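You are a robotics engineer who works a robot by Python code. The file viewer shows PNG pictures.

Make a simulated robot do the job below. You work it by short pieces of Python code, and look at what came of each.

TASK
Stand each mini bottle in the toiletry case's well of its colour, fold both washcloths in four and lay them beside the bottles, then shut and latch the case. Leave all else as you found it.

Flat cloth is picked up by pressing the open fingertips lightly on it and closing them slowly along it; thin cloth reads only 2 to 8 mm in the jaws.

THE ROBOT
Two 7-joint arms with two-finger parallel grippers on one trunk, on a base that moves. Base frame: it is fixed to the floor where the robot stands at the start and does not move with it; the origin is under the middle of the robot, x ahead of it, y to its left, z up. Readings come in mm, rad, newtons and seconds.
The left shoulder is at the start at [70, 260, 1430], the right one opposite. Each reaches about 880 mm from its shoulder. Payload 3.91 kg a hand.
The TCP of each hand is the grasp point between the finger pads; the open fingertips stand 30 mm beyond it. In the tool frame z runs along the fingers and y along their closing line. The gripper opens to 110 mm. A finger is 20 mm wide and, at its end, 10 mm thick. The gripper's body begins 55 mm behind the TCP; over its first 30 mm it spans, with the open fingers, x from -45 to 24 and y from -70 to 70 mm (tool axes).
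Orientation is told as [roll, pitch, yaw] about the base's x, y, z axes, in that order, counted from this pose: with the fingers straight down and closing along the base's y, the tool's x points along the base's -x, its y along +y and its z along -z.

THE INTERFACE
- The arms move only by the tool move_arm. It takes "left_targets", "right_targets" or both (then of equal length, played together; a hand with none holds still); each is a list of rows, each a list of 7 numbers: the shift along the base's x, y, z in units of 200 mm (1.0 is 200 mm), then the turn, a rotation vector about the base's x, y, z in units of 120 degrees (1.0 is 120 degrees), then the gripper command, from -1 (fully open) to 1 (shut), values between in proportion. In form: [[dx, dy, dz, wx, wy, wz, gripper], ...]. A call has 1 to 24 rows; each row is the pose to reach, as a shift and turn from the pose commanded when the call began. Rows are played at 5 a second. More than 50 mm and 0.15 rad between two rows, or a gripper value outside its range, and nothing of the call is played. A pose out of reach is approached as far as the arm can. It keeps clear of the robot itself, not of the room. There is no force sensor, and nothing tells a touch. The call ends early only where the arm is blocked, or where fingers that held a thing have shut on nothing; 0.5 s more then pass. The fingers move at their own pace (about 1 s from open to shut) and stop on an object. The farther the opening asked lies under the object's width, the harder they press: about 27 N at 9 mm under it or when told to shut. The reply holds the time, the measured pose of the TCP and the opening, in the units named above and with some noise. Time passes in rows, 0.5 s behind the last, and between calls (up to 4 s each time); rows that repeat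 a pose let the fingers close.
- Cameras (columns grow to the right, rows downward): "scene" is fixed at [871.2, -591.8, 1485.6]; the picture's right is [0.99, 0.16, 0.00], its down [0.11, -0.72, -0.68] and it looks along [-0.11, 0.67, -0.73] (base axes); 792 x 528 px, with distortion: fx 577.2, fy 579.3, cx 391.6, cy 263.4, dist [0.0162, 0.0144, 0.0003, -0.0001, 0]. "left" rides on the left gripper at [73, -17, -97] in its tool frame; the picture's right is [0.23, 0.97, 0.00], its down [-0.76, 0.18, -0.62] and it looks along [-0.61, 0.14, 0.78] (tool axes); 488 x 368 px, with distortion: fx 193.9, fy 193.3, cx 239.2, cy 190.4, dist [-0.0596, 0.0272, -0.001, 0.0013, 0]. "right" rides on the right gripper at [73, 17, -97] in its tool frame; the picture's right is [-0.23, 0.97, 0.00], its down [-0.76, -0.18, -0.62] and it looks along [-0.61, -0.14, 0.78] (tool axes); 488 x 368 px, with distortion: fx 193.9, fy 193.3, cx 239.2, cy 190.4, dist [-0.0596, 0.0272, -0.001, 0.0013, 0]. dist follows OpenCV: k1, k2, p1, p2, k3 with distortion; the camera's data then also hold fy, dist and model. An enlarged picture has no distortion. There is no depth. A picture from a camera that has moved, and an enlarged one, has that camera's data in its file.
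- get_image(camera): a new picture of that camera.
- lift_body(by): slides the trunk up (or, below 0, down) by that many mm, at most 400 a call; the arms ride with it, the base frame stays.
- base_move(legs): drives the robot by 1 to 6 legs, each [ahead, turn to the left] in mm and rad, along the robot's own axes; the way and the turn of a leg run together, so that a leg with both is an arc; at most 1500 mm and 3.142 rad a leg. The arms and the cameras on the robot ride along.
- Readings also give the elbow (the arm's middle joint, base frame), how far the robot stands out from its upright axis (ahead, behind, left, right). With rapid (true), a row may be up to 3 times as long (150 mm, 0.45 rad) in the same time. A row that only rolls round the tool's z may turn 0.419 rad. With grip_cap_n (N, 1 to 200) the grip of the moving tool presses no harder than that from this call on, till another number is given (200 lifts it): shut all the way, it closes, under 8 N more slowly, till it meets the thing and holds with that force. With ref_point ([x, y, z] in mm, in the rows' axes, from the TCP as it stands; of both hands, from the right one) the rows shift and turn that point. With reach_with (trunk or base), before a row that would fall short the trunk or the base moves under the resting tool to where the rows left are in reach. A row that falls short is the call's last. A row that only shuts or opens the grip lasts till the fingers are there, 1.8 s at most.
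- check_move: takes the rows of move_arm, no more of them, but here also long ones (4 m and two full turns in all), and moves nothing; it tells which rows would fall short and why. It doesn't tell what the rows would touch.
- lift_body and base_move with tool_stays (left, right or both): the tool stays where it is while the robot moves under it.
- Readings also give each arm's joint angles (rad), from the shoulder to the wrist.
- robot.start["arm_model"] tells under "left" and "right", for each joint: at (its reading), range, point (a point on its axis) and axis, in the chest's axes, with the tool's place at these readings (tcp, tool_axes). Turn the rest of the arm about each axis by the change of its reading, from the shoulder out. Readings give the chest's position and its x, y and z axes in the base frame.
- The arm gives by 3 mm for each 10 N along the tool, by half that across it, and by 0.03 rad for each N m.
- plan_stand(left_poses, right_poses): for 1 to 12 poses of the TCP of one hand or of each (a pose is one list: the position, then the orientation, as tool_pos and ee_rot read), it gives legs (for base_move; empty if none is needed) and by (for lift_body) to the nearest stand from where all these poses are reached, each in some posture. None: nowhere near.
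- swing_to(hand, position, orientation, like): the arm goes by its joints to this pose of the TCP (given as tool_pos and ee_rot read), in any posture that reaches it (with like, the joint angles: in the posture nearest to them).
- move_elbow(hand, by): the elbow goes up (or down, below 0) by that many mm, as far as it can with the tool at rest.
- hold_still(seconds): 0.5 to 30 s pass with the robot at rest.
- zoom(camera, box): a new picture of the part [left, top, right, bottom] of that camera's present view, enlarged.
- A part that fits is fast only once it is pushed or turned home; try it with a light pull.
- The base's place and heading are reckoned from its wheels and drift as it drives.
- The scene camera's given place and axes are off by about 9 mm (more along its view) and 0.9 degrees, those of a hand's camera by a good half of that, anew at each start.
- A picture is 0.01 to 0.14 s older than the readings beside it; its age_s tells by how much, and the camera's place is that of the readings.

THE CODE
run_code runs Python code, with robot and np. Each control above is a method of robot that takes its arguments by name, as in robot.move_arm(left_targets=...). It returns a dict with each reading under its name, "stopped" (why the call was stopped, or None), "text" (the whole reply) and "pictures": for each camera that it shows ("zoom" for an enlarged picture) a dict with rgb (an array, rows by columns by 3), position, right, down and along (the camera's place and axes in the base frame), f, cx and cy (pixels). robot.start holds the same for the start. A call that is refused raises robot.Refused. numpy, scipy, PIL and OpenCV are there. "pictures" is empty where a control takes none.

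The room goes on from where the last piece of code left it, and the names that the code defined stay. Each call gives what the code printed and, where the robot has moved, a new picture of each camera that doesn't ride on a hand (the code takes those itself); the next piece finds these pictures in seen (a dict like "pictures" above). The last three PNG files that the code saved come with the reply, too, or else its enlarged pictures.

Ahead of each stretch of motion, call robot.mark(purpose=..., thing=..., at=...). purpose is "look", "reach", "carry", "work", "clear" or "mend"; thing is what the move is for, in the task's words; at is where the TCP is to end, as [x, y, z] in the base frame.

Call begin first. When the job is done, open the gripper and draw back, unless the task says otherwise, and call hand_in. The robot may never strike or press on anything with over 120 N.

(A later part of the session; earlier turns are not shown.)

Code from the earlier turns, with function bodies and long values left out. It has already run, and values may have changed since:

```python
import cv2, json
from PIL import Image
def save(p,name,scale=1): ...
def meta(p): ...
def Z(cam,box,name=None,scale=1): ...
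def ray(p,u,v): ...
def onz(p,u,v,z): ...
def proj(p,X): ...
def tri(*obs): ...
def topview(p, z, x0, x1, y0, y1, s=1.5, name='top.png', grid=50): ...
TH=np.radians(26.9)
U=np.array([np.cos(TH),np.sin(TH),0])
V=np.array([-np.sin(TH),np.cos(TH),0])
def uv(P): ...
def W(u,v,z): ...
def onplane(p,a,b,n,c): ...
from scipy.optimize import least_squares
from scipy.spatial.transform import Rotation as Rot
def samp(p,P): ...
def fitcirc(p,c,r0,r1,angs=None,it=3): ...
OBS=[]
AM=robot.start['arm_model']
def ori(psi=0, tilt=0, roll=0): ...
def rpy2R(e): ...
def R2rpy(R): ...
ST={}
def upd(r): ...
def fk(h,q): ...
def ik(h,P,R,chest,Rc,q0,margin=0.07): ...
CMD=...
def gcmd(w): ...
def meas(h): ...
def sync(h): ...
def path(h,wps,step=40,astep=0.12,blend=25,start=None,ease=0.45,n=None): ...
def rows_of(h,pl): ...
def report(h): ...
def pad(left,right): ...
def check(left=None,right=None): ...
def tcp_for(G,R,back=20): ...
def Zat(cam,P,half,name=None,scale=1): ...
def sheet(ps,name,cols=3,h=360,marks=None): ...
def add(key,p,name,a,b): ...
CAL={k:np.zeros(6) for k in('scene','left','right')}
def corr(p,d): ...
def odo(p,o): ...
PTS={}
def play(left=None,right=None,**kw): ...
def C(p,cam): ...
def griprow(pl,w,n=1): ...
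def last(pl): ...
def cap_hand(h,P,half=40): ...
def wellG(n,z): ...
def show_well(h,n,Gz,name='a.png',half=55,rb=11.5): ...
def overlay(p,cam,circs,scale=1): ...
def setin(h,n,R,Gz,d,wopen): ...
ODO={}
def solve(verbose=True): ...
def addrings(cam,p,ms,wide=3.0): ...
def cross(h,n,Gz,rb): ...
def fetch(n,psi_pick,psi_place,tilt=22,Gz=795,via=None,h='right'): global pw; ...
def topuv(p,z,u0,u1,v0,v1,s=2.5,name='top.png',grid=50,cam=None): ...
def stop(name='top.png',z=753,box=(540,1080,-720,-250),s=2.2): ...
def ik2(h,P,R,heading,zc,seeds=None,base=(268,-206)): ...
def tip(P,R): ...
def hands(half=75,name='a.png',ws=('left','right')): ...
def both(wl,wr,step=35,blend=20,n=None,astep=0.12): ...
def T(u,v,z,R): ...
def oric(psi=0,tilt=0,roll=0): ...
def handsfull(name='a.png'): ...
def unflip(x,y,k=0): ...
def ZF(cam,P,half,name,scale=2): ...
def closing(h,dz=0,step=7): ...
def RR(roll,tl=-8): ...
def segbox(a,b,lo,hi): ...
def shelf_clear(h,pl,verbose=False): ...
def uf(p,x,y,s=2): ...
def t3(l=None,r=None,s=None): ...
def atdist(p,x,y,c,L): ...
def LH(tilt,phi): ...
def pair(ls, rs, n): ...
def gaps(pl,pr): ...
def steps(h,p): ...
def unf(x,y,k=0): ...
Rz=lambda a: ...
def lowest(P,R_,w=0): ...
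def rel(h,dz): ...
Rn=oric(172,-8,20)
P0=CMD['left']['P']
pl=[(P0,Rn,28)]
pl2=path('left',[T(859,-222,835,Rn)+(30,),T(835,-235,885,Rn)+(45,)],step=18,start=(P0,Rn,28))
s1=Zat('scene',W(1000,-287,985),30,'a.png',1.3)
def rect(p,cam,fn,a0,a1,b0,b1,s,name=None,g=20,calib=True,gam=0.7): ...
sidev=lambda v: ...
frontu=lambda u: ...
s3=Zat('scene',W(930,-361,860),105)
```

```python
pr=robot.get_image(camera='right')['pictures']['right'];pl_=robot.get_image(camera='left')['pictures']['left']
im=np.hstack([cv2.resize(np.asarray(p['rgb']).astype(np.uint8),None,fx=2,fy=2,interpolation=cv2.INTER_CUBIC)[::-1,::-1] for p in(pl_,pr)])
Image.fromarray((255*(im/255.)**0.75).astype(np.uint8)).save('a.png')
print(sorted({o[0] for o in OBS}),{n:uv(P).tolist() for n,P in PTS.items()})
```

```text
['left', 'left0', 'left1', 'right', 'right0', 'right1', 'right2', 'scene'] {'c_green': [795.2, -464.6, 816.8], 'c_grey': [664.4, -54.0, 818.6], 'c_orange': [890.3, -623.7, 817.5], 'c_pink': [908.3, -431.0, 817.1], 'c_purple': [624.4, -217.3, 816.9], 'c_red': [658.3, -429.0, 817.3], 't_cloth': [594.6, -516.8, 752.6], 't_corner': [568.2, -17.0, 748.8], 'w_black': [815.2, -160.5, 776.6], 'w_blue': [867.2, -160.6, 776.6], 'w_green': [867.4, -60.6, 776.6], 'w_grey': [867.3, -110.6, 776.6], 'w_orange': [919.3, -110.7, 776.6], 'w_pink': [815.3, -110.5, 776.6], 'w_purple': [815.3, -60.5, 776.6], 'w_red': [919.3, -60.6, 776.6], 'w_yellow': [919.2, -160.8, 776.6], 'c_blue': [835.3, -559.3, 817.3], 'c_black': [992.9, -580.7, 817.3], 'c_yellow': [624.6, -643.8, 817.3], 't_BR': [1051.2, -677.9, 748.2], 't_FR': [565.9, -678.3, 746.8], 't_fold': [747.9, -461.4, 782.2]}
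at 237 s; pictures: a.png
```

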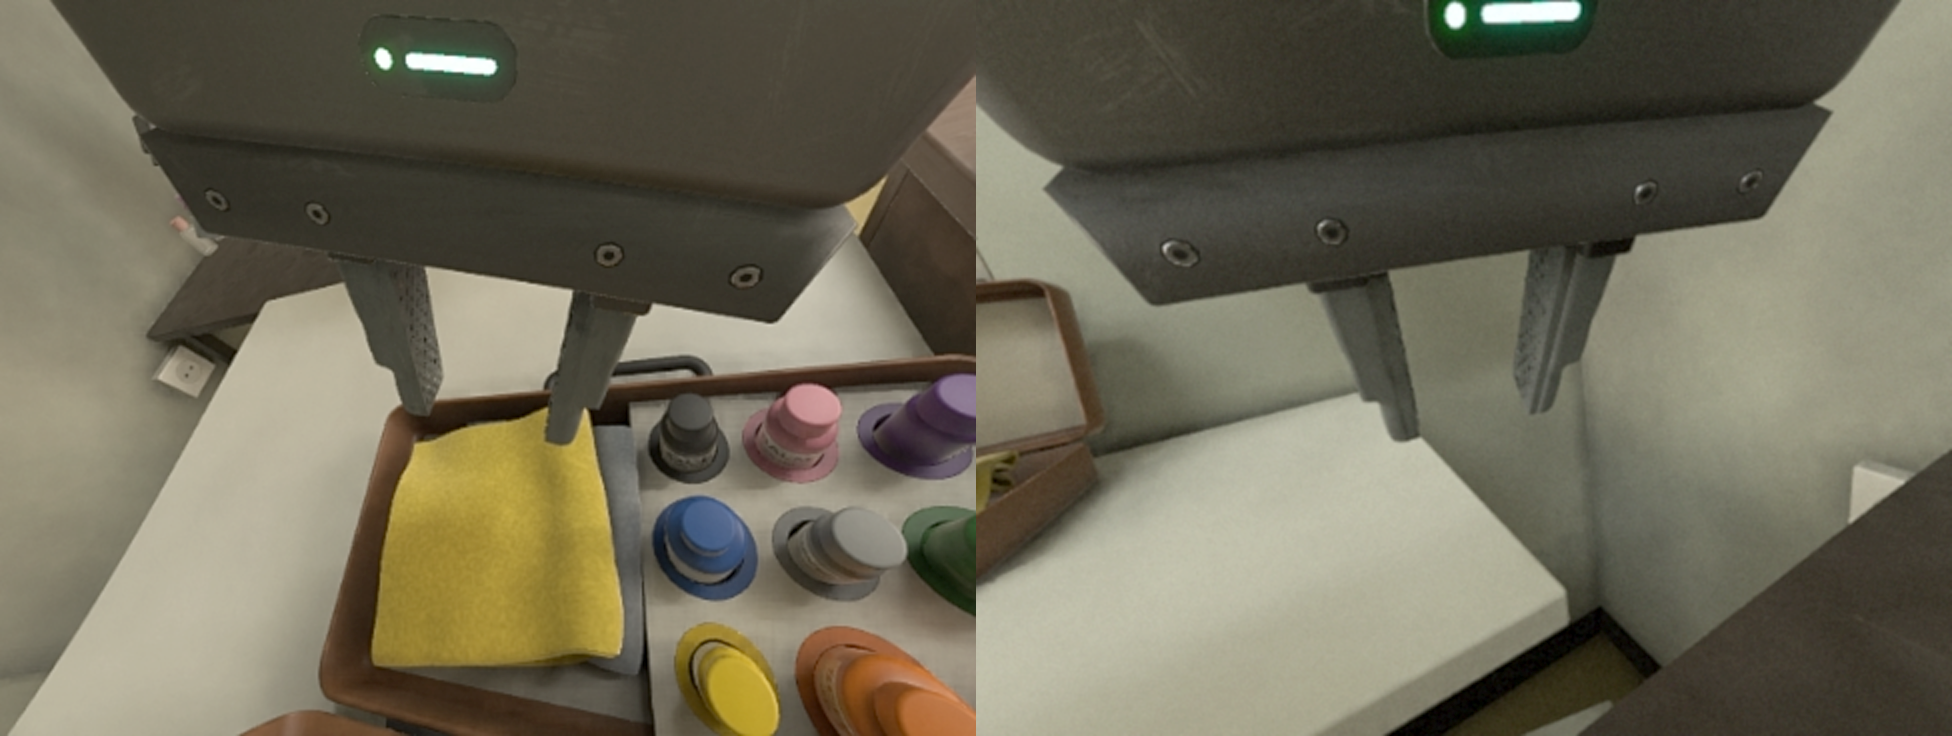

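```python
M=dict(u0=781.5,u1=953,v0=-357.5,v1=-22,zr=791,zb=748.5,uh=955.5,zh=791.5,th=98,dep=40,rc=16)
def rrect(a0,a1,b0,b1,rc,n=8):
    out=[]
    for (ca,cb,s) in((a1-rc,b1-rc,0),(a0+rc,b1-rc,90),(a0+rc,b0+rc,180),(a1-rc,b0+rc,270)):
        for t in np.radians(np.linspace(s,s+90,n)): out.append((ca+rc*np.cos(t),cb+rc*np.sin(t)))
    out.append(out[0]);out=np.array(out);d=np.r_[0,np.cumsum(np.linalg.norm(np.diff(out,axis=0),axis=1))];t=np.arange(0,d[-1],6)
    return np.c_[np.interp(t,d,out[:,0]),np.interp(t,d,out[:,1])]
def lidpt(u,z,th):
    # point of the shut lid -> (u,z) at opening th
    r=M['uh']-u;n=z-M['zh'];t=np.radians(th)
    return M['uh']-r*np.cos(t)+n*np.sin(t),M['zh']+r*np.sin(t)+n*np.cos(t)
def model(th=None):
    th=M['th'] if th is None else th
    o=rrect(M['u0'],M['u1'],M['v0'],M['v1'],M['rc']);pts=[]
    for z in(M['zr'],M['zb']): pts+=[W(a,b,z) for a,b in o]
    for z in(M['zh']+0.5,M['zh']+M['dep']):
        for a,b in o:
            u,zz=lidpt(a,z,th);pts.append(W(u,b,zz))
    A=np.linspace(0,2*np.pi,16)
    for n,P in PTS.items():
        if n[0]=='w': pts+=list(P+21*np.c_[np.cos(A),np.sin(A),0*A])
    return np.array(pts)
def draw(p,cam,pts,name,scale=2,gam=0.7):
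    pc=C(p,cam);im=cv2.resize(np.asarray(p['rgb']).astype(np.uint8),None,fx=scale,fy=scale,interpolation=cv2.INTER_CUBIC)
    im=(255*(im/255.)**gam).astype(np.uint8)
    ok=(np.array(pts)-pc['position'])@pc['along']>15
    for q in proj(pc,np.array(pts)[ok]):
        if np.abs(q).max()<3000: cv2.circle(im,(int(q[0]*scale+scale/2),int(q[1]*scale+scale/2)),2,(255,0,255),-1)
    im=im[::-1,::-1] if cam!='scene' else im
    if name: Image.fromarray(im).save(name)
    return im
s2=Zat('scene',W(930,-220,870),122)
l2=Z('left',[0,0,340,256]);r2=Zat('right',W(930,-330,860),95)
draw(s2,'scene',model(),'a.png',2.2);draw(l2,'left',model(),'b.png',3);draw(r2,'right',model(),'c.png',2.5);
```

```text
at 237 s; pictures: a.png, b.png, c.png
```

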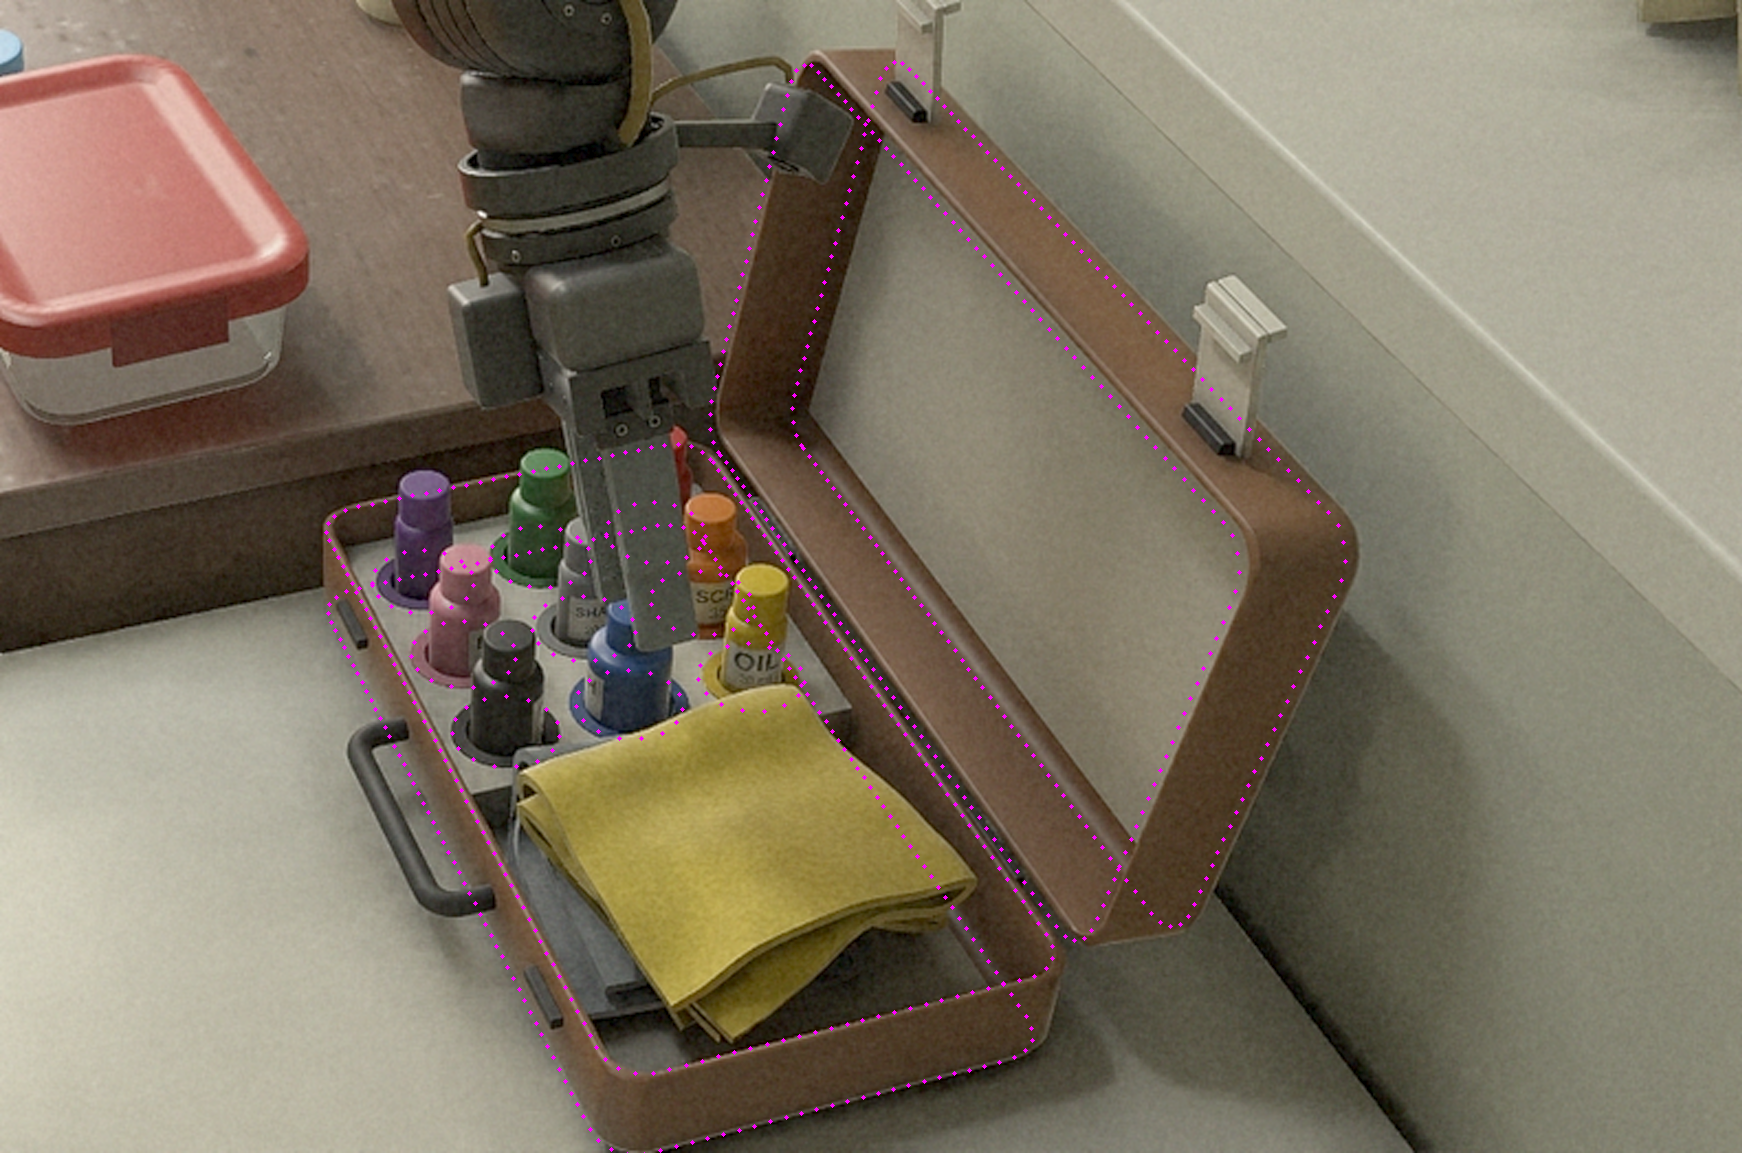

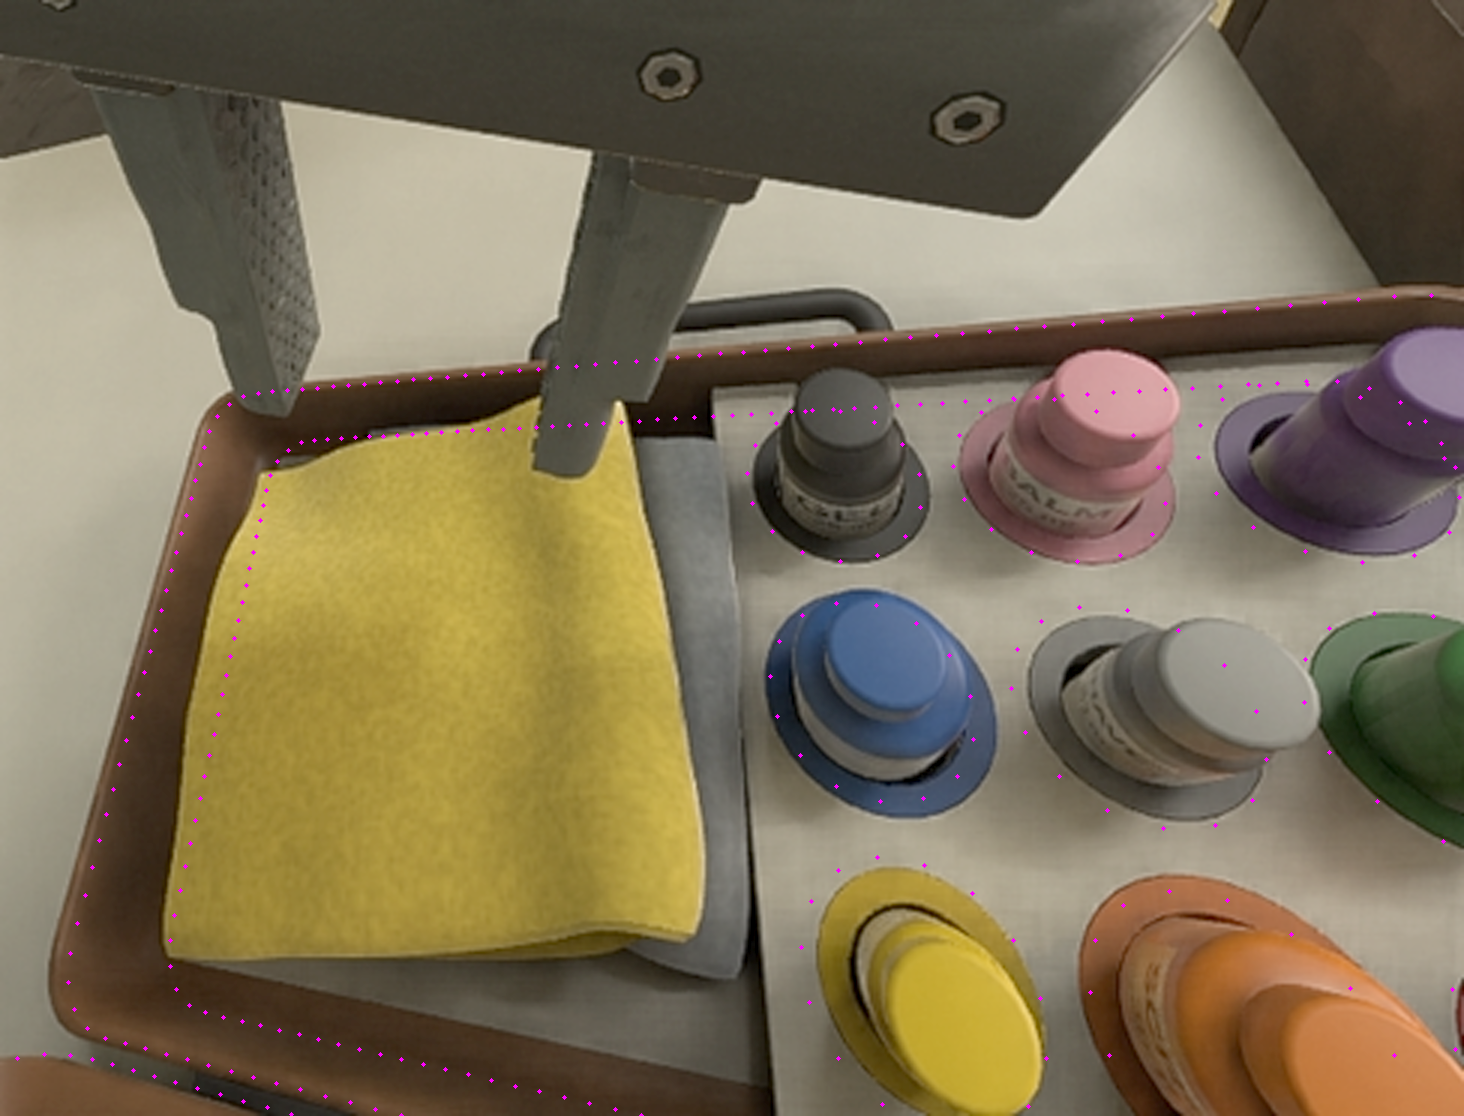

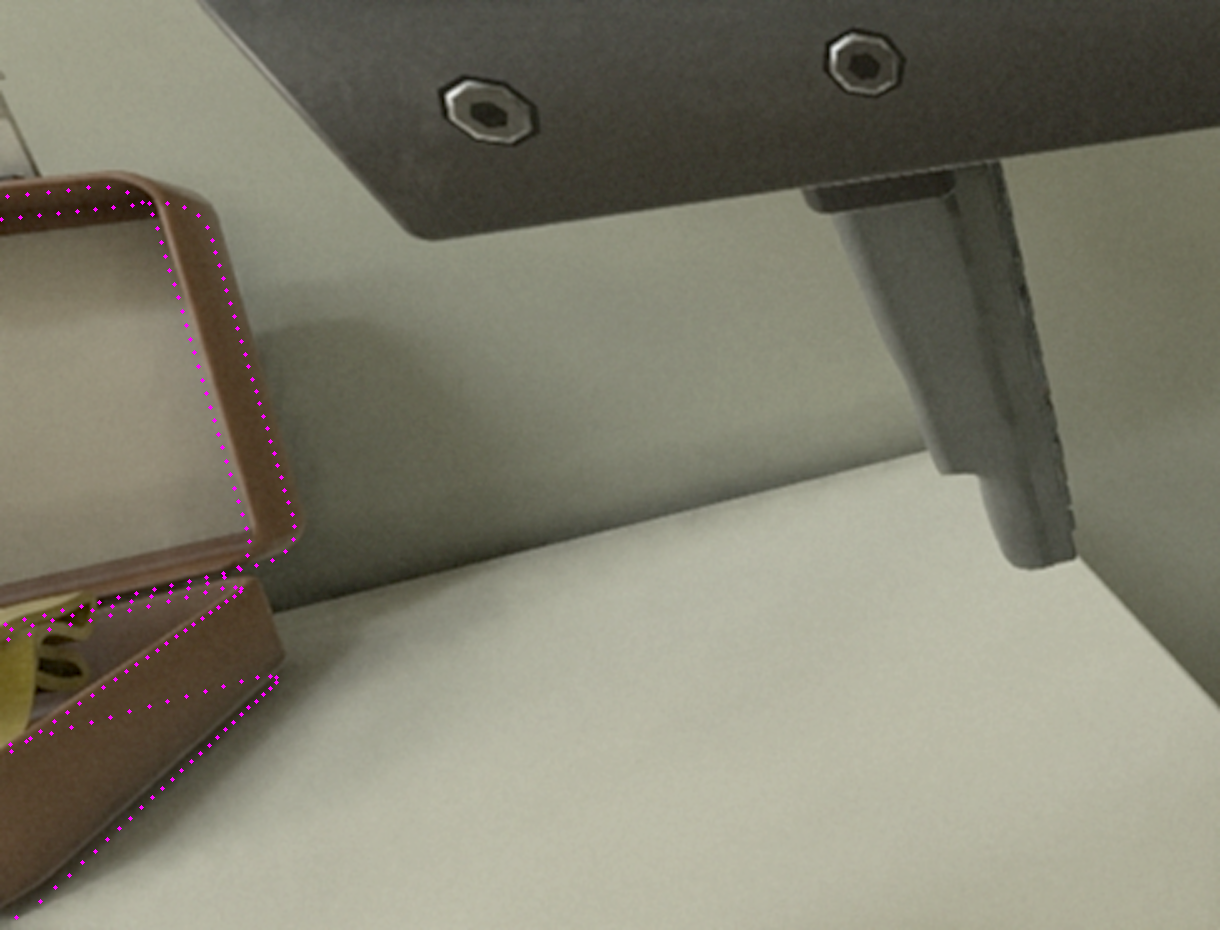

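```python
M.update(u0=781.5,u1=953,v0=-360,v1=-22,zr=793.5,zb=750.5,uh=956.5,zh=794,th=98.3,dep=40,lv=(-85,-297),lw=34,pu=779,pz=815,L=47,al=76)
def latch(vc,al,th):
    a=np.radians(al);e=np.array([-np.sin(a),-np.cos(a)]);o=np.array([-np.cos(a),np.sin(a)]);pts=[]
    for s in np.linspace(0,M['L'],9):
        for t in(-2,2):
            for dv in((-M['lw']/2,M['lw']/2) if s<M['L'] else np.linspace(-M['lw']/2,M['lw']/2,7)):
                q=np.array([M['pu'],M['pz']])+s*e+t*o;u,z=lidpt(q[0],q[1],th);pts.append(W(u,vc+dv,z))
    return pts
def full(th=None,al=None):
    th=M['th'] if th is None else th;al=al or (M['al'],M['al'])
    return np.vstack([model(th)]+[latch(v,a,th) for v,a in zip(M['lv'],al)])
s2=Zat('scene',W(930,-220,890),130)
draw(s2,'scene',full(),'a.png',2.2);draw(l2,'left',full(),'b.png',3);draw(r2,'right',full(),'c.png',2.5);
```

```text
at 237 s; pictures: a.png, b.png, c.png
```

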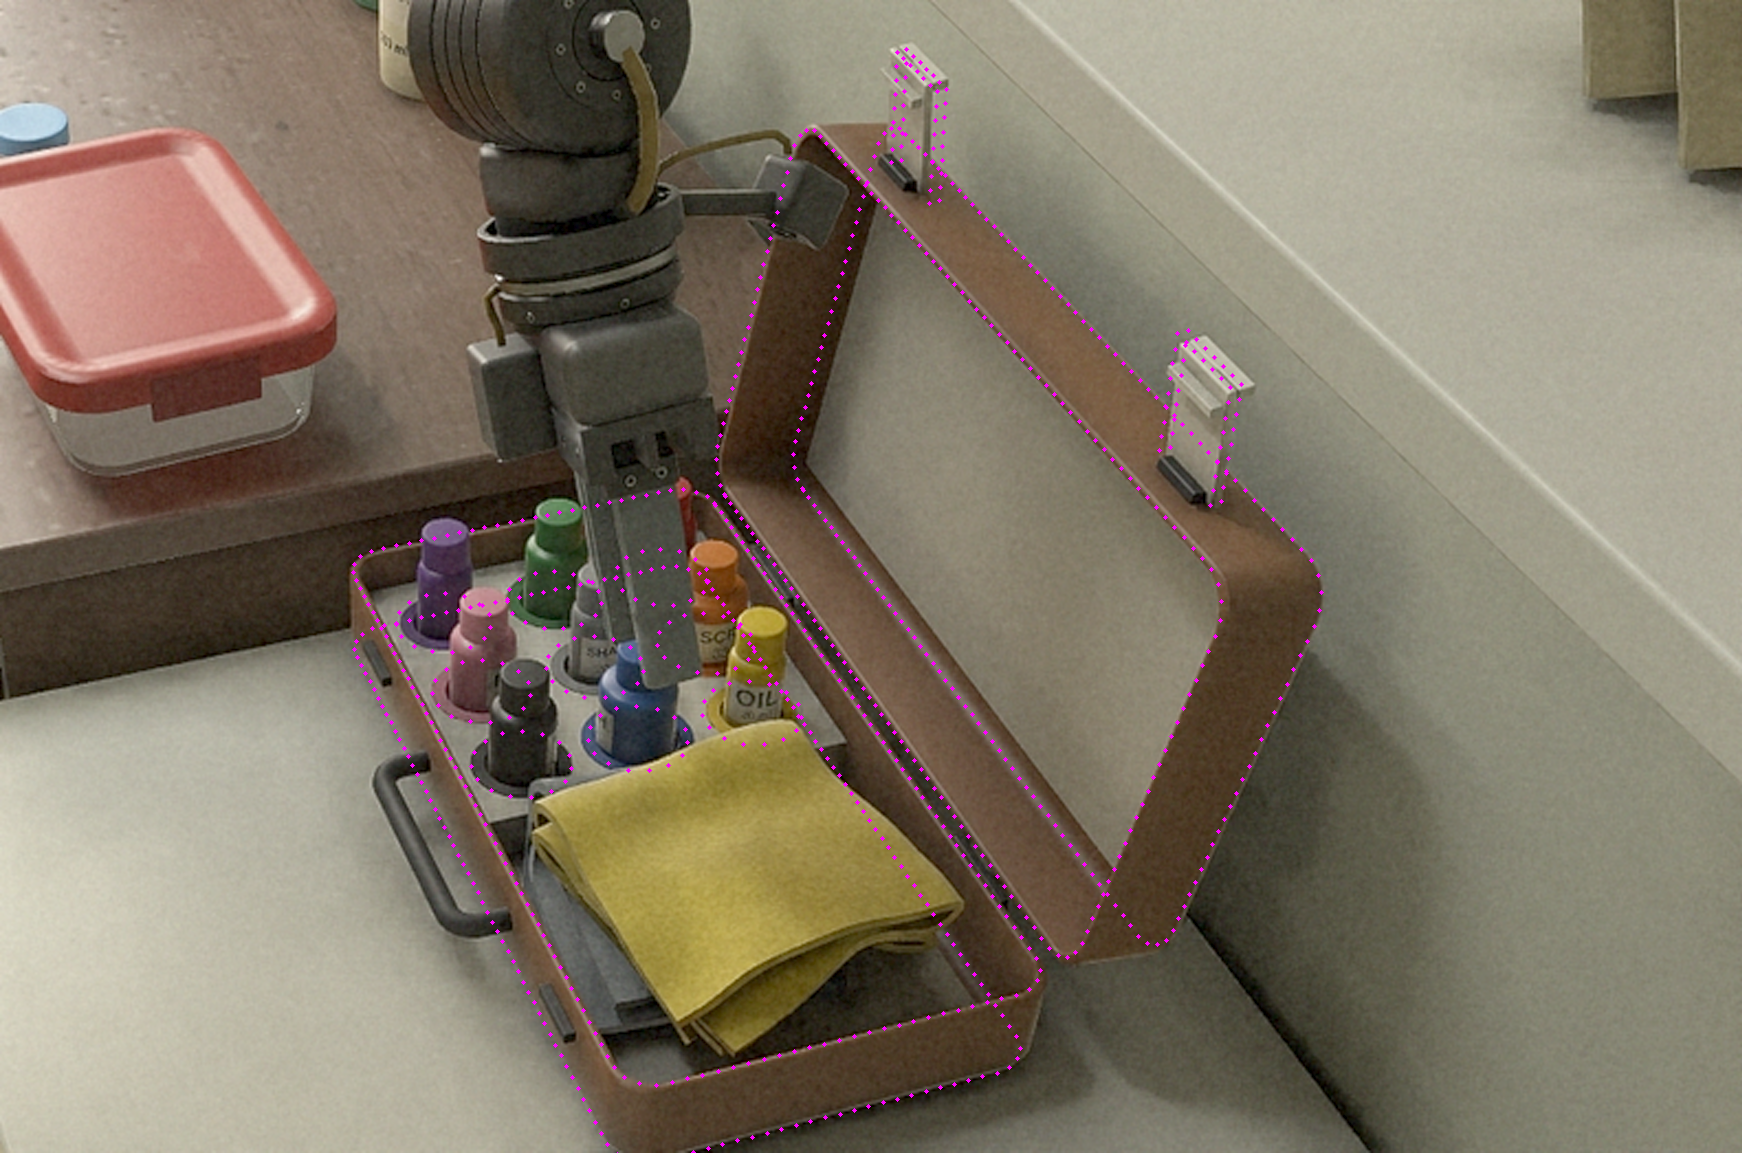

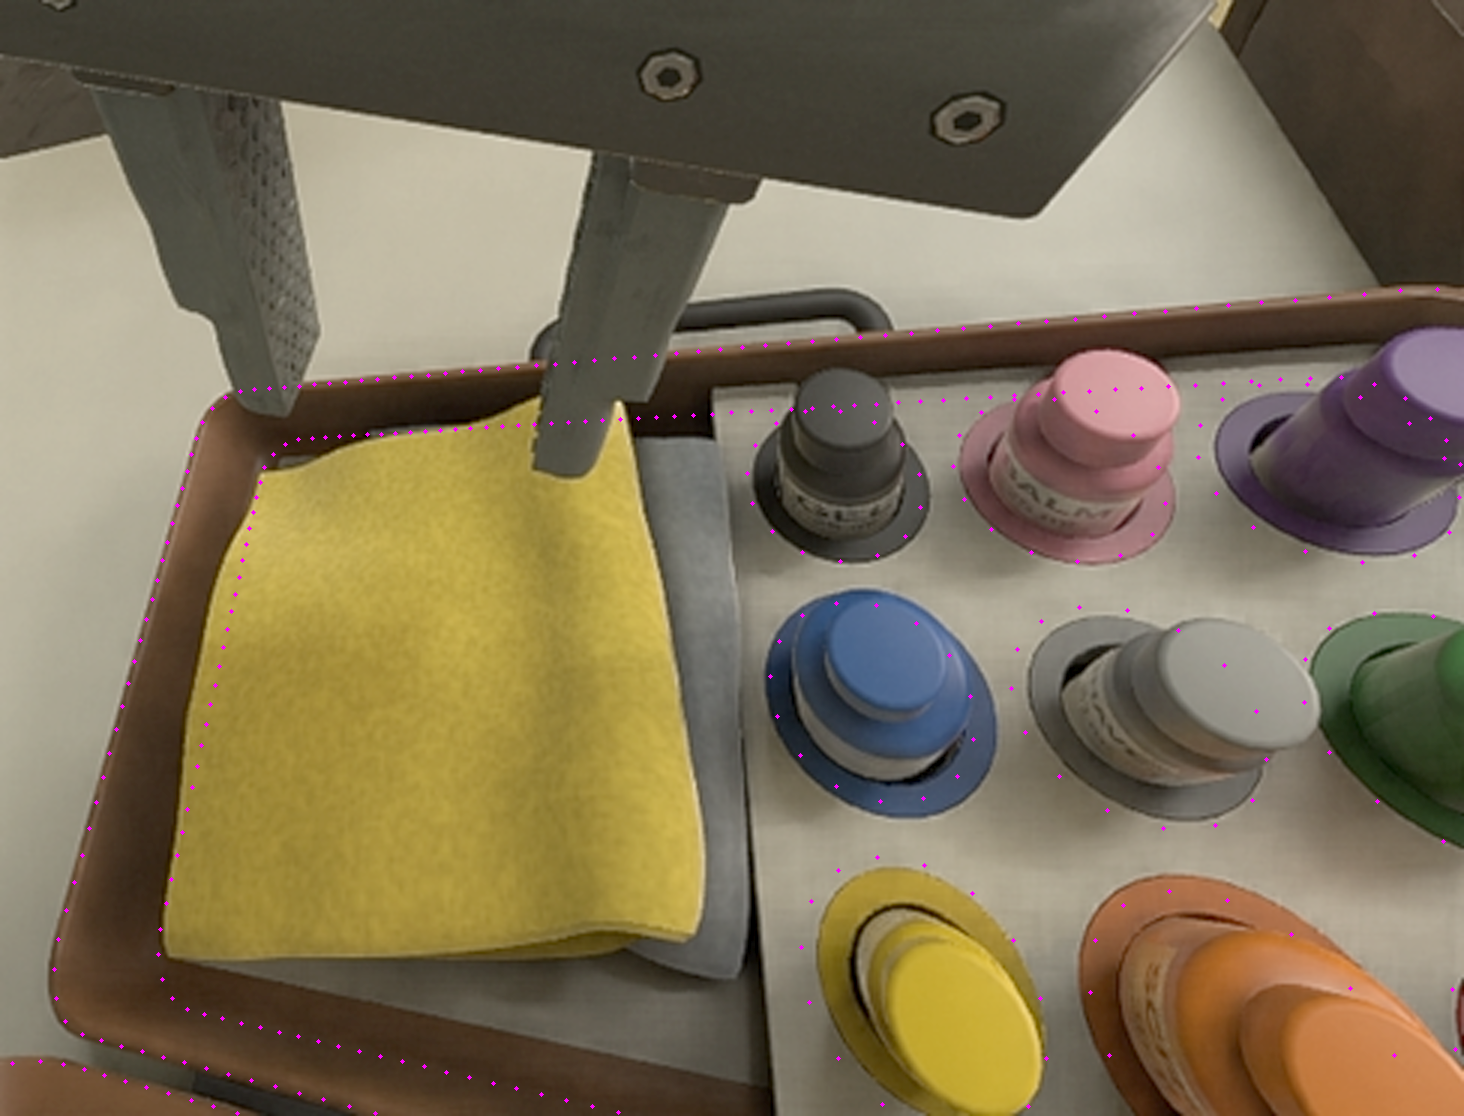

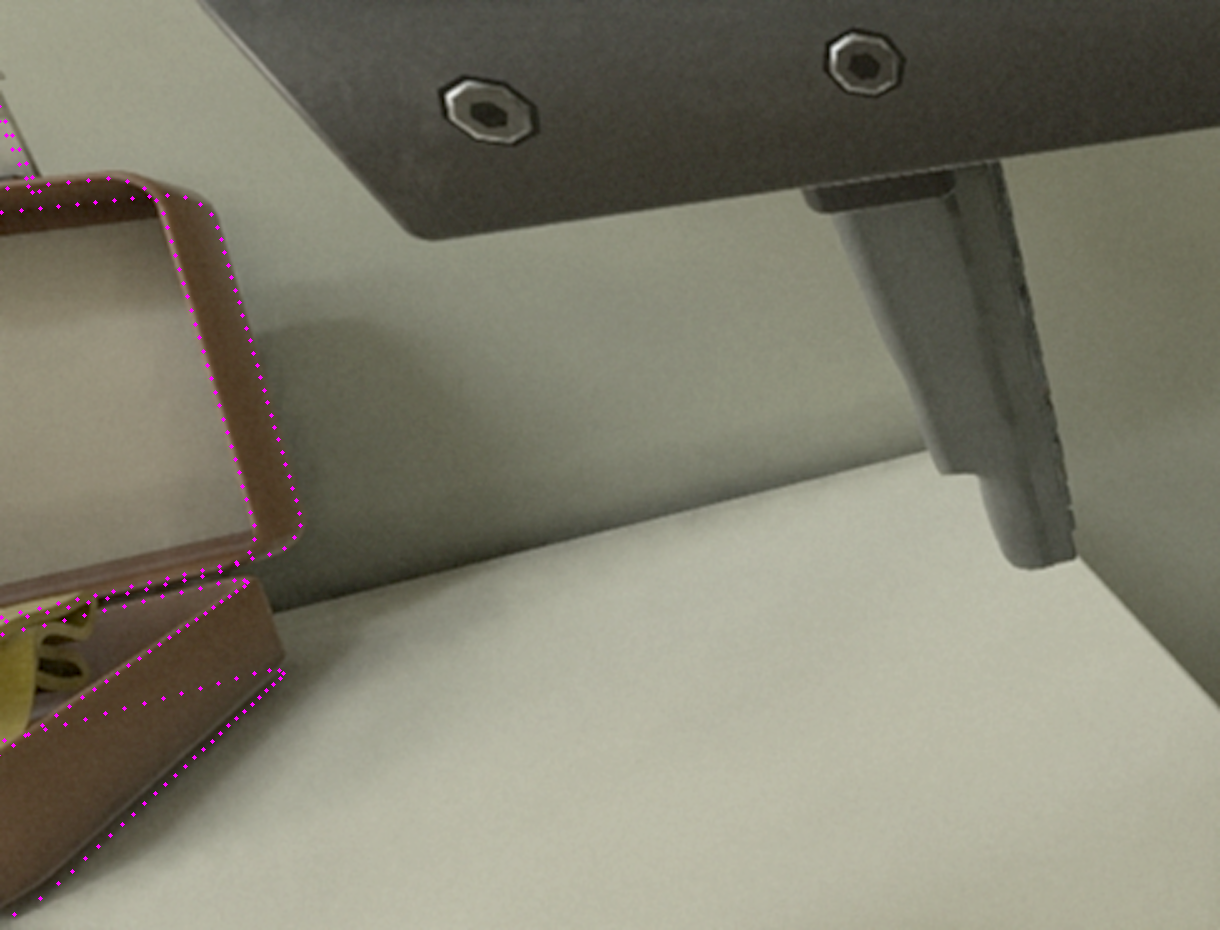

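```python
M.update(u0=782,lv=(-80,-299))
def RF(rho): return oric(90,0,-rho)
def dc(rho):
    r=np.radians(rho);return np.array([np.sin(r),-np.cos(r)]),np.array([np.cos(r),np.sin(r)])
def up_pose(E,rho,w,v):
    # E: inner edge of the far/upper fingertip (u,z)
    d,c=dc(rho);t=np.array(E)-c*w/2;return T(t[0],v,t[1],RF(rho))+(w,)
def low_pose(E,rho,w,v):
    d,c=dc(rho);t=np.array(E)+c*w/2;return T(t[0],v,t[1],RF(rho))+(w,)
def AB(th): return np.array(lidpt(M['u0'],M['zh']+0.5,th)),np.array(lidpt(M['u0'],M['zh']+M['dep'],th))
def fork(th,rho,w,gap,dep,v=-190):
    A,B=AB(th);d,c=dc(rho);return up_pose(B+gap*c+dep*d,rho,w,v)
print(RF(30)[:,2]@U,RF(30)[:,0]@V, np.array(AM['left']['range']).round(2).tolist())
def sim(h,pl,q=None,every=1):
    Rc=np.array(ST['chest axes']).T;ch=np.array(ST['chest position']);q=np.array(ST[h+'_joint angles']) if q is None else q
    for i,(P,R_,w) in enumerate(pl):
        q,e,pts=ik(h,P,R_,ch,Rc,q,0.05)
        if i%every==0 or i==len(pl)-1: print(i,'tcp',uv(P).round(),'e',round(e,1),'q',q.round(2),'elb',uv(pts[3]).round(),'wr',uv(pts[5]).round())
    return q
pre=fork(98.3,22,54,6,-22)
app=path('left',[T(880,-210,985,oric(140,-12,0))+(54,),pre],step=40)
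ins=path('left',[fork(98.3,22,54,6,16)],start=pre,step=15)
arc=[fork(t,np.interp(t,[5,98.3],[65,22]),54,2,16) for t in np.linspace(98.3,5,13)[1:]]
lat=[up_pose((812,834),r,66,v) for v in(-299,-80) for r in(20,38,55)]
q=sim('left',app+ins+arc,every=2);sim('left',lat,q)
check(left=app+ins+arc+lat);shelf_clear('left',app+ins+arc+lat)
```

```text
0.5000000000000001 -1.0000000000000002 [[-1.15, 2.97], [-0.4, 2.57], [-2.57, 2.57], [0.03, 2.51], [-1.47, 1.47], [-2.01, 2.01], [-3.0, 3.0]]
0 tcp [ 838. -222.  925.] e 0.0 q [ 1.38  0.8  -1.93  1.84 -0.77 -0.31 -0.35] elb [ 818.   77. 1279.] wr [ 820. -160. 1104.]
2 tcp [ 852. -216.  961.] e 0.0 q [ 1.51  0.77 -1.96  1.85 -0.91 -0.26 -0.46] elb [ 824.   65. 1312.] wr [ 832. -169. 1144.]
4 tcp [ 867. -209.  996.] e 0.0 q [ 1.62  0.74 -1.98  1.86 -1.02 -0.21 -0.59] elb [ 828.   53. 1344.] wr [ 841. -177. 1181.]
6 tcp [ 888. -204. 1013.] e 0.0 q [ 1.68  0.71 -2.02  1.82 -1.08 -0.19 -0.79] elb [ 829.   41. 1363.] wr [ 854. -184. 1199.]
8 tcp [ 914. -200. 1010.] e 0.0 q [ 1.7   0.67 -2.06  1.74 -1.07 -0.2  -1.04] elb [ 830.   28. 1367.] wr [ 871. -188. 1194.]
10 tcp [ 940. -196. 1006.] e 0.0 q [ 1.71  0.64 -2.12  1.67 -1.05 -0.21 -1.28] elb [ 831.   16. 1370.] wr [ 887. -191. 1189.]
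12 tcp [ 966. -192. 1003.] e 0.0 q [ 1.72  0.61 -2.18  1.6  -1.01 -0.24 -1.53] elb [ 832.    7. 1372.] wr [ 902. -191. 1182.]
14 tcp [ 982. -190. 1001.] e 0.0 q [ 1.72  0.6  -2.21  1.56 -0.97 -0.25 -1.69] elb [ 832.    2. 1372.] wr [ 911. -190. 1177.]
16 tcp [ 990. -190.  981.] e 0.0 q [ 1.68  0.58 -2.22  1.5  -0.92 -0.25 -1.72] elb [ 833.   -4. 1358.] wr [ 919. -190. 1157.]
18 tcp [ 997. -190.  966.] e 0.0 q [ 1.64  0.57 -2.23  1.44 -0.89 -0.25 -1.75] elb [ 833.   -8. 1347.] wr [ 925. -190. 1142.]
20 tcp [ 946. -190.  972.] e 0.0 q [ 1.66  0.58 -2.25  1.73 -0.96 -0.53 -1.52] elb [ 833.   -3. 1353.] wr [ 853. -190. 1138.]
22 tcp [ 897. -190.  967.] e 0.0 q [ 1.63  0.51 -2.28  1.91 -1.12 -0.77 -1.21] elb [ 833.  -31. 1341.] wr [ 785. -190. 1120.]
24 tcp [ 852. -190.  949.] e 0.0 q [ 1.53  0.31 -2.37  2.   -1.42 -0.95 -0.69] elb [ 821. -101. 1306.] wr [ 721. -190. 1086.]
26 tcp [ 812. -190.  919.] e 25.6 q [ 1.47  0.17 -2.52  1.98 -1.42 -1.   -0.48] elb [ 802. -149. 1280.] wr [ 691. -187. 1050.]
28 tcp [ 782. -190.  879.] e 52.5 q [ 1.32  0.16 -2.52  1.87 -1.42 -1.14 -0.49] elb [ 788. -146. 1224.] wr [ 671. -179.  998.]
30 tcp [ 763. -190.  832.] e 0.0 q [ 0.72  0.46 -1.79  1.72 -0.97 -1.96 -1.6 ] elb [ 721.    6. 1074.] wr [ 591. -190.  913.]
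0 tcp [ 771. -299.  851.] e 0.0 q [ 1.07  0.31 -1.66  1.6  -1.42 -0.82 -1.34] elb [ 778.  -90. 1162.] wr [ 706. -299. 1029.]
1 tcp [ 768. -299.  837.] e 0.0 q [ 1.19  0.07 -2.16  1.58 -1.42 -0.95 -0.85] elb [ 758. -176. 1187.] wr [ 650. -299.  987.]
2 tcp [ 768. -299.  824.] e 18.2 q [ 1.17 -0.17 -2.52  1.41 -1.42 -0.94 -0.54] elb [ 705. -242. 1176.] wr [ 629. -299.  937.]
3 tcp [771. -80. 851.] e 0.0 q [ 1.43  0.67 -2.52  2.06 -0.68 -0.87 -1.44] elb [ 824.   41. 1275.] wr [ 706.  -80. 1029.]
4 tcp [768. -80. 837.] e 0.0 q [ 1.14  0.6  -2.28  2.01 -1.24 -1.33 -0.98] elb [ 798.   23. 1187.] wr [650. -80. 987.]
5 tcp [768. -80. 824.] e 0.0 q [ 0.85  0.67 -2.03  1.89 -1.04 -1.76 -1.34] elb [ 754.   69. 1125.] wr [613. -80. 933.]
check: left hand would fall short: row 18, 19, 20, 21, 22 (row 18: joint 3, 5 at its end (1 is at the shoulder); short by 51.0 mm and 0.14 rad; another posture of the arm reaches the last pose; with reach_with the robot looks for a place from which the rows are in reach)
shelf clearance [161, 150, 141, 133, 126, 121, 119, 117, 116, 115, 114, 114, 114, 115, 115, 115, 116, 116, 117, 116, 113, 106, 97, 92, 102, 113, 115, 118, 124, 136, 153, 66, 91, 105, 238, 249, 305]
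at 237 s; pictures: scene
```

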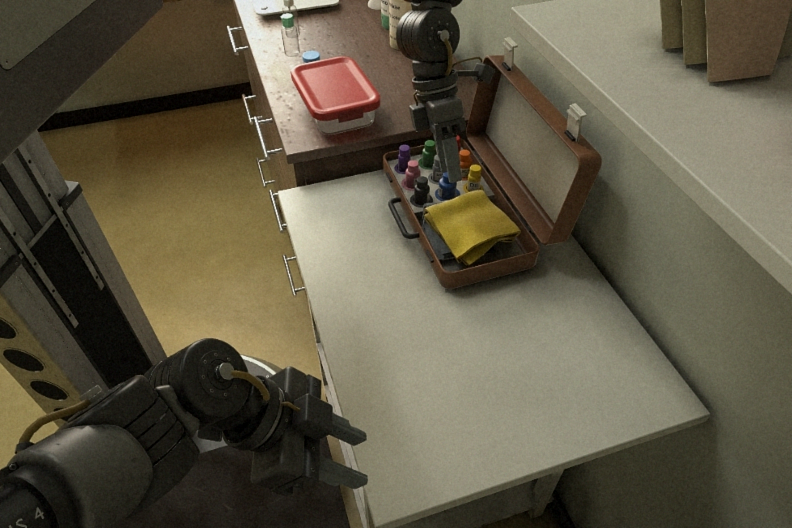

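```python
def ikq3(h,P,R,q3,q0,heading=None,zc=None):
    if heading is None: Rc=np.array(ST['chest axes']).T
    else: Rc=Rot.from_euler('z',TH+np.radians(heading)).as_matrix()
    ch=np.array(ST['chest position']).copy()
    if zc: ch[2]=zc
    m=AM[h];rg=np.array(m['range']).copy();p=Rc.T@(P-ch);Rr=Rc.T@R
    def f(q):
        a,b,_=fk(h,q);return np.r_[(a-p),200*Rot.from_matrix(b@Rr.T).as_rotvec(),30*(q[2]-q3)]
    s=least_squares(f,np.clip(q0,rg[:,0]+.04,rg[:,1]-.04),bounds=(rg[:,0]+.03,rg[:,1]-.03),max_nfev=60)
    return s.x,np.linalg.norm(s.fun[:6]),fk(h,s.x)[2]@Rc.T+ch
keys=[('pre',pre),('ins',ins[-1]),('a70',arc[3]),('a44',arc[6]),('a20',arc[9]),('a5',arc[-1])]+[('lat%d'%i,l) for i,l in enumerate(lat)]
for q3 in(-1.4,-1.0,-0.6,-0.2):
    print('q3',q3);q=np.array([1,0.4,q3,1.5,-0.5,-0.8,-1.8])
    for n,(P,R_,w) in keys:
        q,e,pts=ikq3('left',P,R_,q3,q);print('  ',n,round(e),q.round(2),uv(pts[3]).round())
```

```text
q3 -1.4
   pre 0 [ 1.3   0.69 -1.4   1.47 -1.41 -0.57 -1.94] [ 822.   36. 1265.]
   ins 0 [ 1.24  0.67 -1.4   1.35 -1.29 -0.59 -2.07] [ 818.   31. 1245.]
   a70 5 [ 1.26  0.68 -1.65  1.88 -1.44 -0.94 -1.44] [ 818.   36. 1245.]
   a44 0 [ 0.68  0.78 -1.4   2.07 -0.   -1.65 -2.91] [ 735.  113. 1120.]
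   a20 0 [ 0.61  0.58 -1.4   1.92 -1.09 -1.89 -1.83] [ 712.   56. 1073.]
   a5 4 [ 0.65  0.46 -1.63  1.69 -1.17 -1.98 -1.51] [ 706.   13. 1060.]
   lat0 3 [ 1.02  0.32 -1.58  1.59 -1.44 -0.86 -1.39] [ 773.  -81. 1150.]
   lat1 6 [ 0.63  0.28 -1.17  1.56 -1.44 -1.56 -1.71] [ 693.  -52. 1050.]
   lat2 1 [ 0.69  0.2  -1.45  1.42 -1.44 -1.79 -1.44] [ 688.  -86. 1053.]
   lat3 0 [ 0.75  0.92 -1.4   2.03 -1.24 -1.   -1.71] [ 743.  153. 1159.]
   lat4 8 [ 0.67  0.79 -1.49  2.01 -1.44 -1.46 -1.39] [ 730.  119. 1117.]
   lat5 4 [ 0.61  0.69 -1.63  1.85 -1.44 -1.84 -1.23] [ 713.   95. 1086.]
q3 -1.0
   pre 4 [ 1.24  0.69 -1.28  1.46 -1.44 -0.62 -1.99] [ 818.   40. 1249.]
   ins 0 [ 1.06  0.63 -1.02  1.3  -1.44 -0.78 -2.2 ] [ 803.   28. 1199.]
   a70 12 [ 1.14  0.72 -1.47  1.87 -1.44 -0.99 -1.57] [ 806.   56. 1219.]
   a44 0 [ 0.48  0.7  -1.    2.07 -0.53 -1.66 -2.7 ] [ 698.  113. 1079.]
   a20 1 [ 0.44  0.51 -1.09  1.88 -1.44 -1.96 -1.73] [ 670.   54. 1038.]
   a5 9 [ 0.61  0.46 -1.55  1.69 -1.27 -1.98 -1.48] [ 698.   16. 1053.]
   lat0 8 [ 0.96  0.35 -1.48  1.59 -1.44 -0.91 -1.47] [ 766.  -68. 1135.]
   lat1 0 [ 0.55  0.26 -1.01  1.57 -1.44 -1.64 -1.85] [ 670.  -48. 1033.]
   lat2 5 [ 0.65  0.2  -1.39  1.43 -1.44 -1.82 -1.5 ] [ 682.  -81. 1047.]
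   lat3 0 [ 0.49  0.87 -1.    2.02 -1.43 -1.05 -1.79] [ 705.  162. 1116.]
   lat4 12 [ 0.47  0.79 -1.18  2.01 -1.44 -1.5  -1.61] [ 695.  140. 1092.]
   lat5 9 [ 0.55  0.7  -1.53  1.86 -1.44 -1.86 -1.3 ] [ 703.  103. 1079.]
q3 -0.6
   pre 9 [ 1.19  0.7  -1.21  1.46 -1.44 -0.65 -2.03] [ 814.   45. 1238.]
   ins 6 [ 0.99  0.62 -0.89  1.3  -1.44 -0.84 -2.28] [ 796.   30. 1183.]
   a70 21 [ 0.93  0.74 -1.16  1.87 -1.44 -1.08 -1.79] [ 782.   78. 1174.]
   a44 0 [ 0.32  0.53 -0.6   2.04 -1.14 -1.71 -2.46] [ 651.   80. 1031.]
   a20 5 [ 0.41  0.5  -1.03  1.89 -1.44 -1.97 -1.78] [ 662.   55. 1032.]
   a5 13 [ 0.57  0.46 -1.47  1.69 -1.36 -1.98 -1.46] [ 691.   20. 1048.]
   lat0 3 [ 0.25  0.1  -0.39  1.68 -0.87 -1.69 -2.97] [574. -44. 984.]
   lat1 5 [ 0.49  0.23 -0.9   1.58 -1.44 -1.69 -1.94] [ 655.  -47. 1022.]
   lat2 9 [ 0.63  0.2  -1.33  1.44 -1.44 -1.85 -1.54] [ 676.  -78. 1042.]
   lat3 6 [ 0.31  0.83 -0.74  2.01 -1.44 -1.09 -1.95] [ 672.  171. 1091.]
   lat4 16 [ 0.3   0.75 -0.91  2.02 -1.44 -1.52 -1.8 ] [ 661.  151. 1069.]
   lat5 14 [ 0.5   0.7  -1.43  1.87 -1.44 -1.88 -1.37] [ 692.  109. 1072.]
q3 -0.2
   pre 14 [ 1.14  0.7  -1.12  1.46 -1.44 -0.68 -2.08] [ 810.   50. 1226.]
   ins 13 [ 0.9   0.58 -0.7   1.29 -1.44 -0.95 -2.4 ] [ 783.   28. 1158.]
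   a70 8 [ 0.32  0.16  0.07  1.88 -1.35 -1.7  -2.97] [613. -26. 998.]
   a44 3 [ 0.25  0.37 -0.36  2.02 -1.44 -1.75 -2.42] [ 617.   46. 1005.]
   a20 10 [ 0.38  0.48 -0.98  1.9  -1.44 -1.97 -1.83] [ 654.   55. 1027.]
   a5 18 [ 0.54  0.46 -1.39  1.69 -1.43 -1.98 -1.46] [ 684.   23. 1042.]
   lat0 0 [ 0.28 -0.01 -0.2   1.61 -1.35 -1.75 -2.69] [566. -82. 987.]
   lat1 10 [ 0.45  0.21 -0.82  1.59 -1.44 -1.72 -2.01] [ 642.  -48. 1015.]
   lat2 13 [ 0.6   0.2  -1.28  1.44 -1.44 -1.87 -1.58] [ 670.  -75. 1037.]
   lat3 12 [ 0.13  0.74 -0.45  2.01 -1.44 -1.16 -2.17] [ 627.  173. 1059.]
   lat4 20 [ 0.17  0.7  -0.67  2.03 -1.44 -1.54 -1.99] [ 628.  154. 1048.]
   lat5 19 [ 0.45  0.69 -1.34  1.88 -1.44 -1.89 -1.44] [ 682.  114. 1066.]
at 237 s; pictures: none, as the robot has not moved
```

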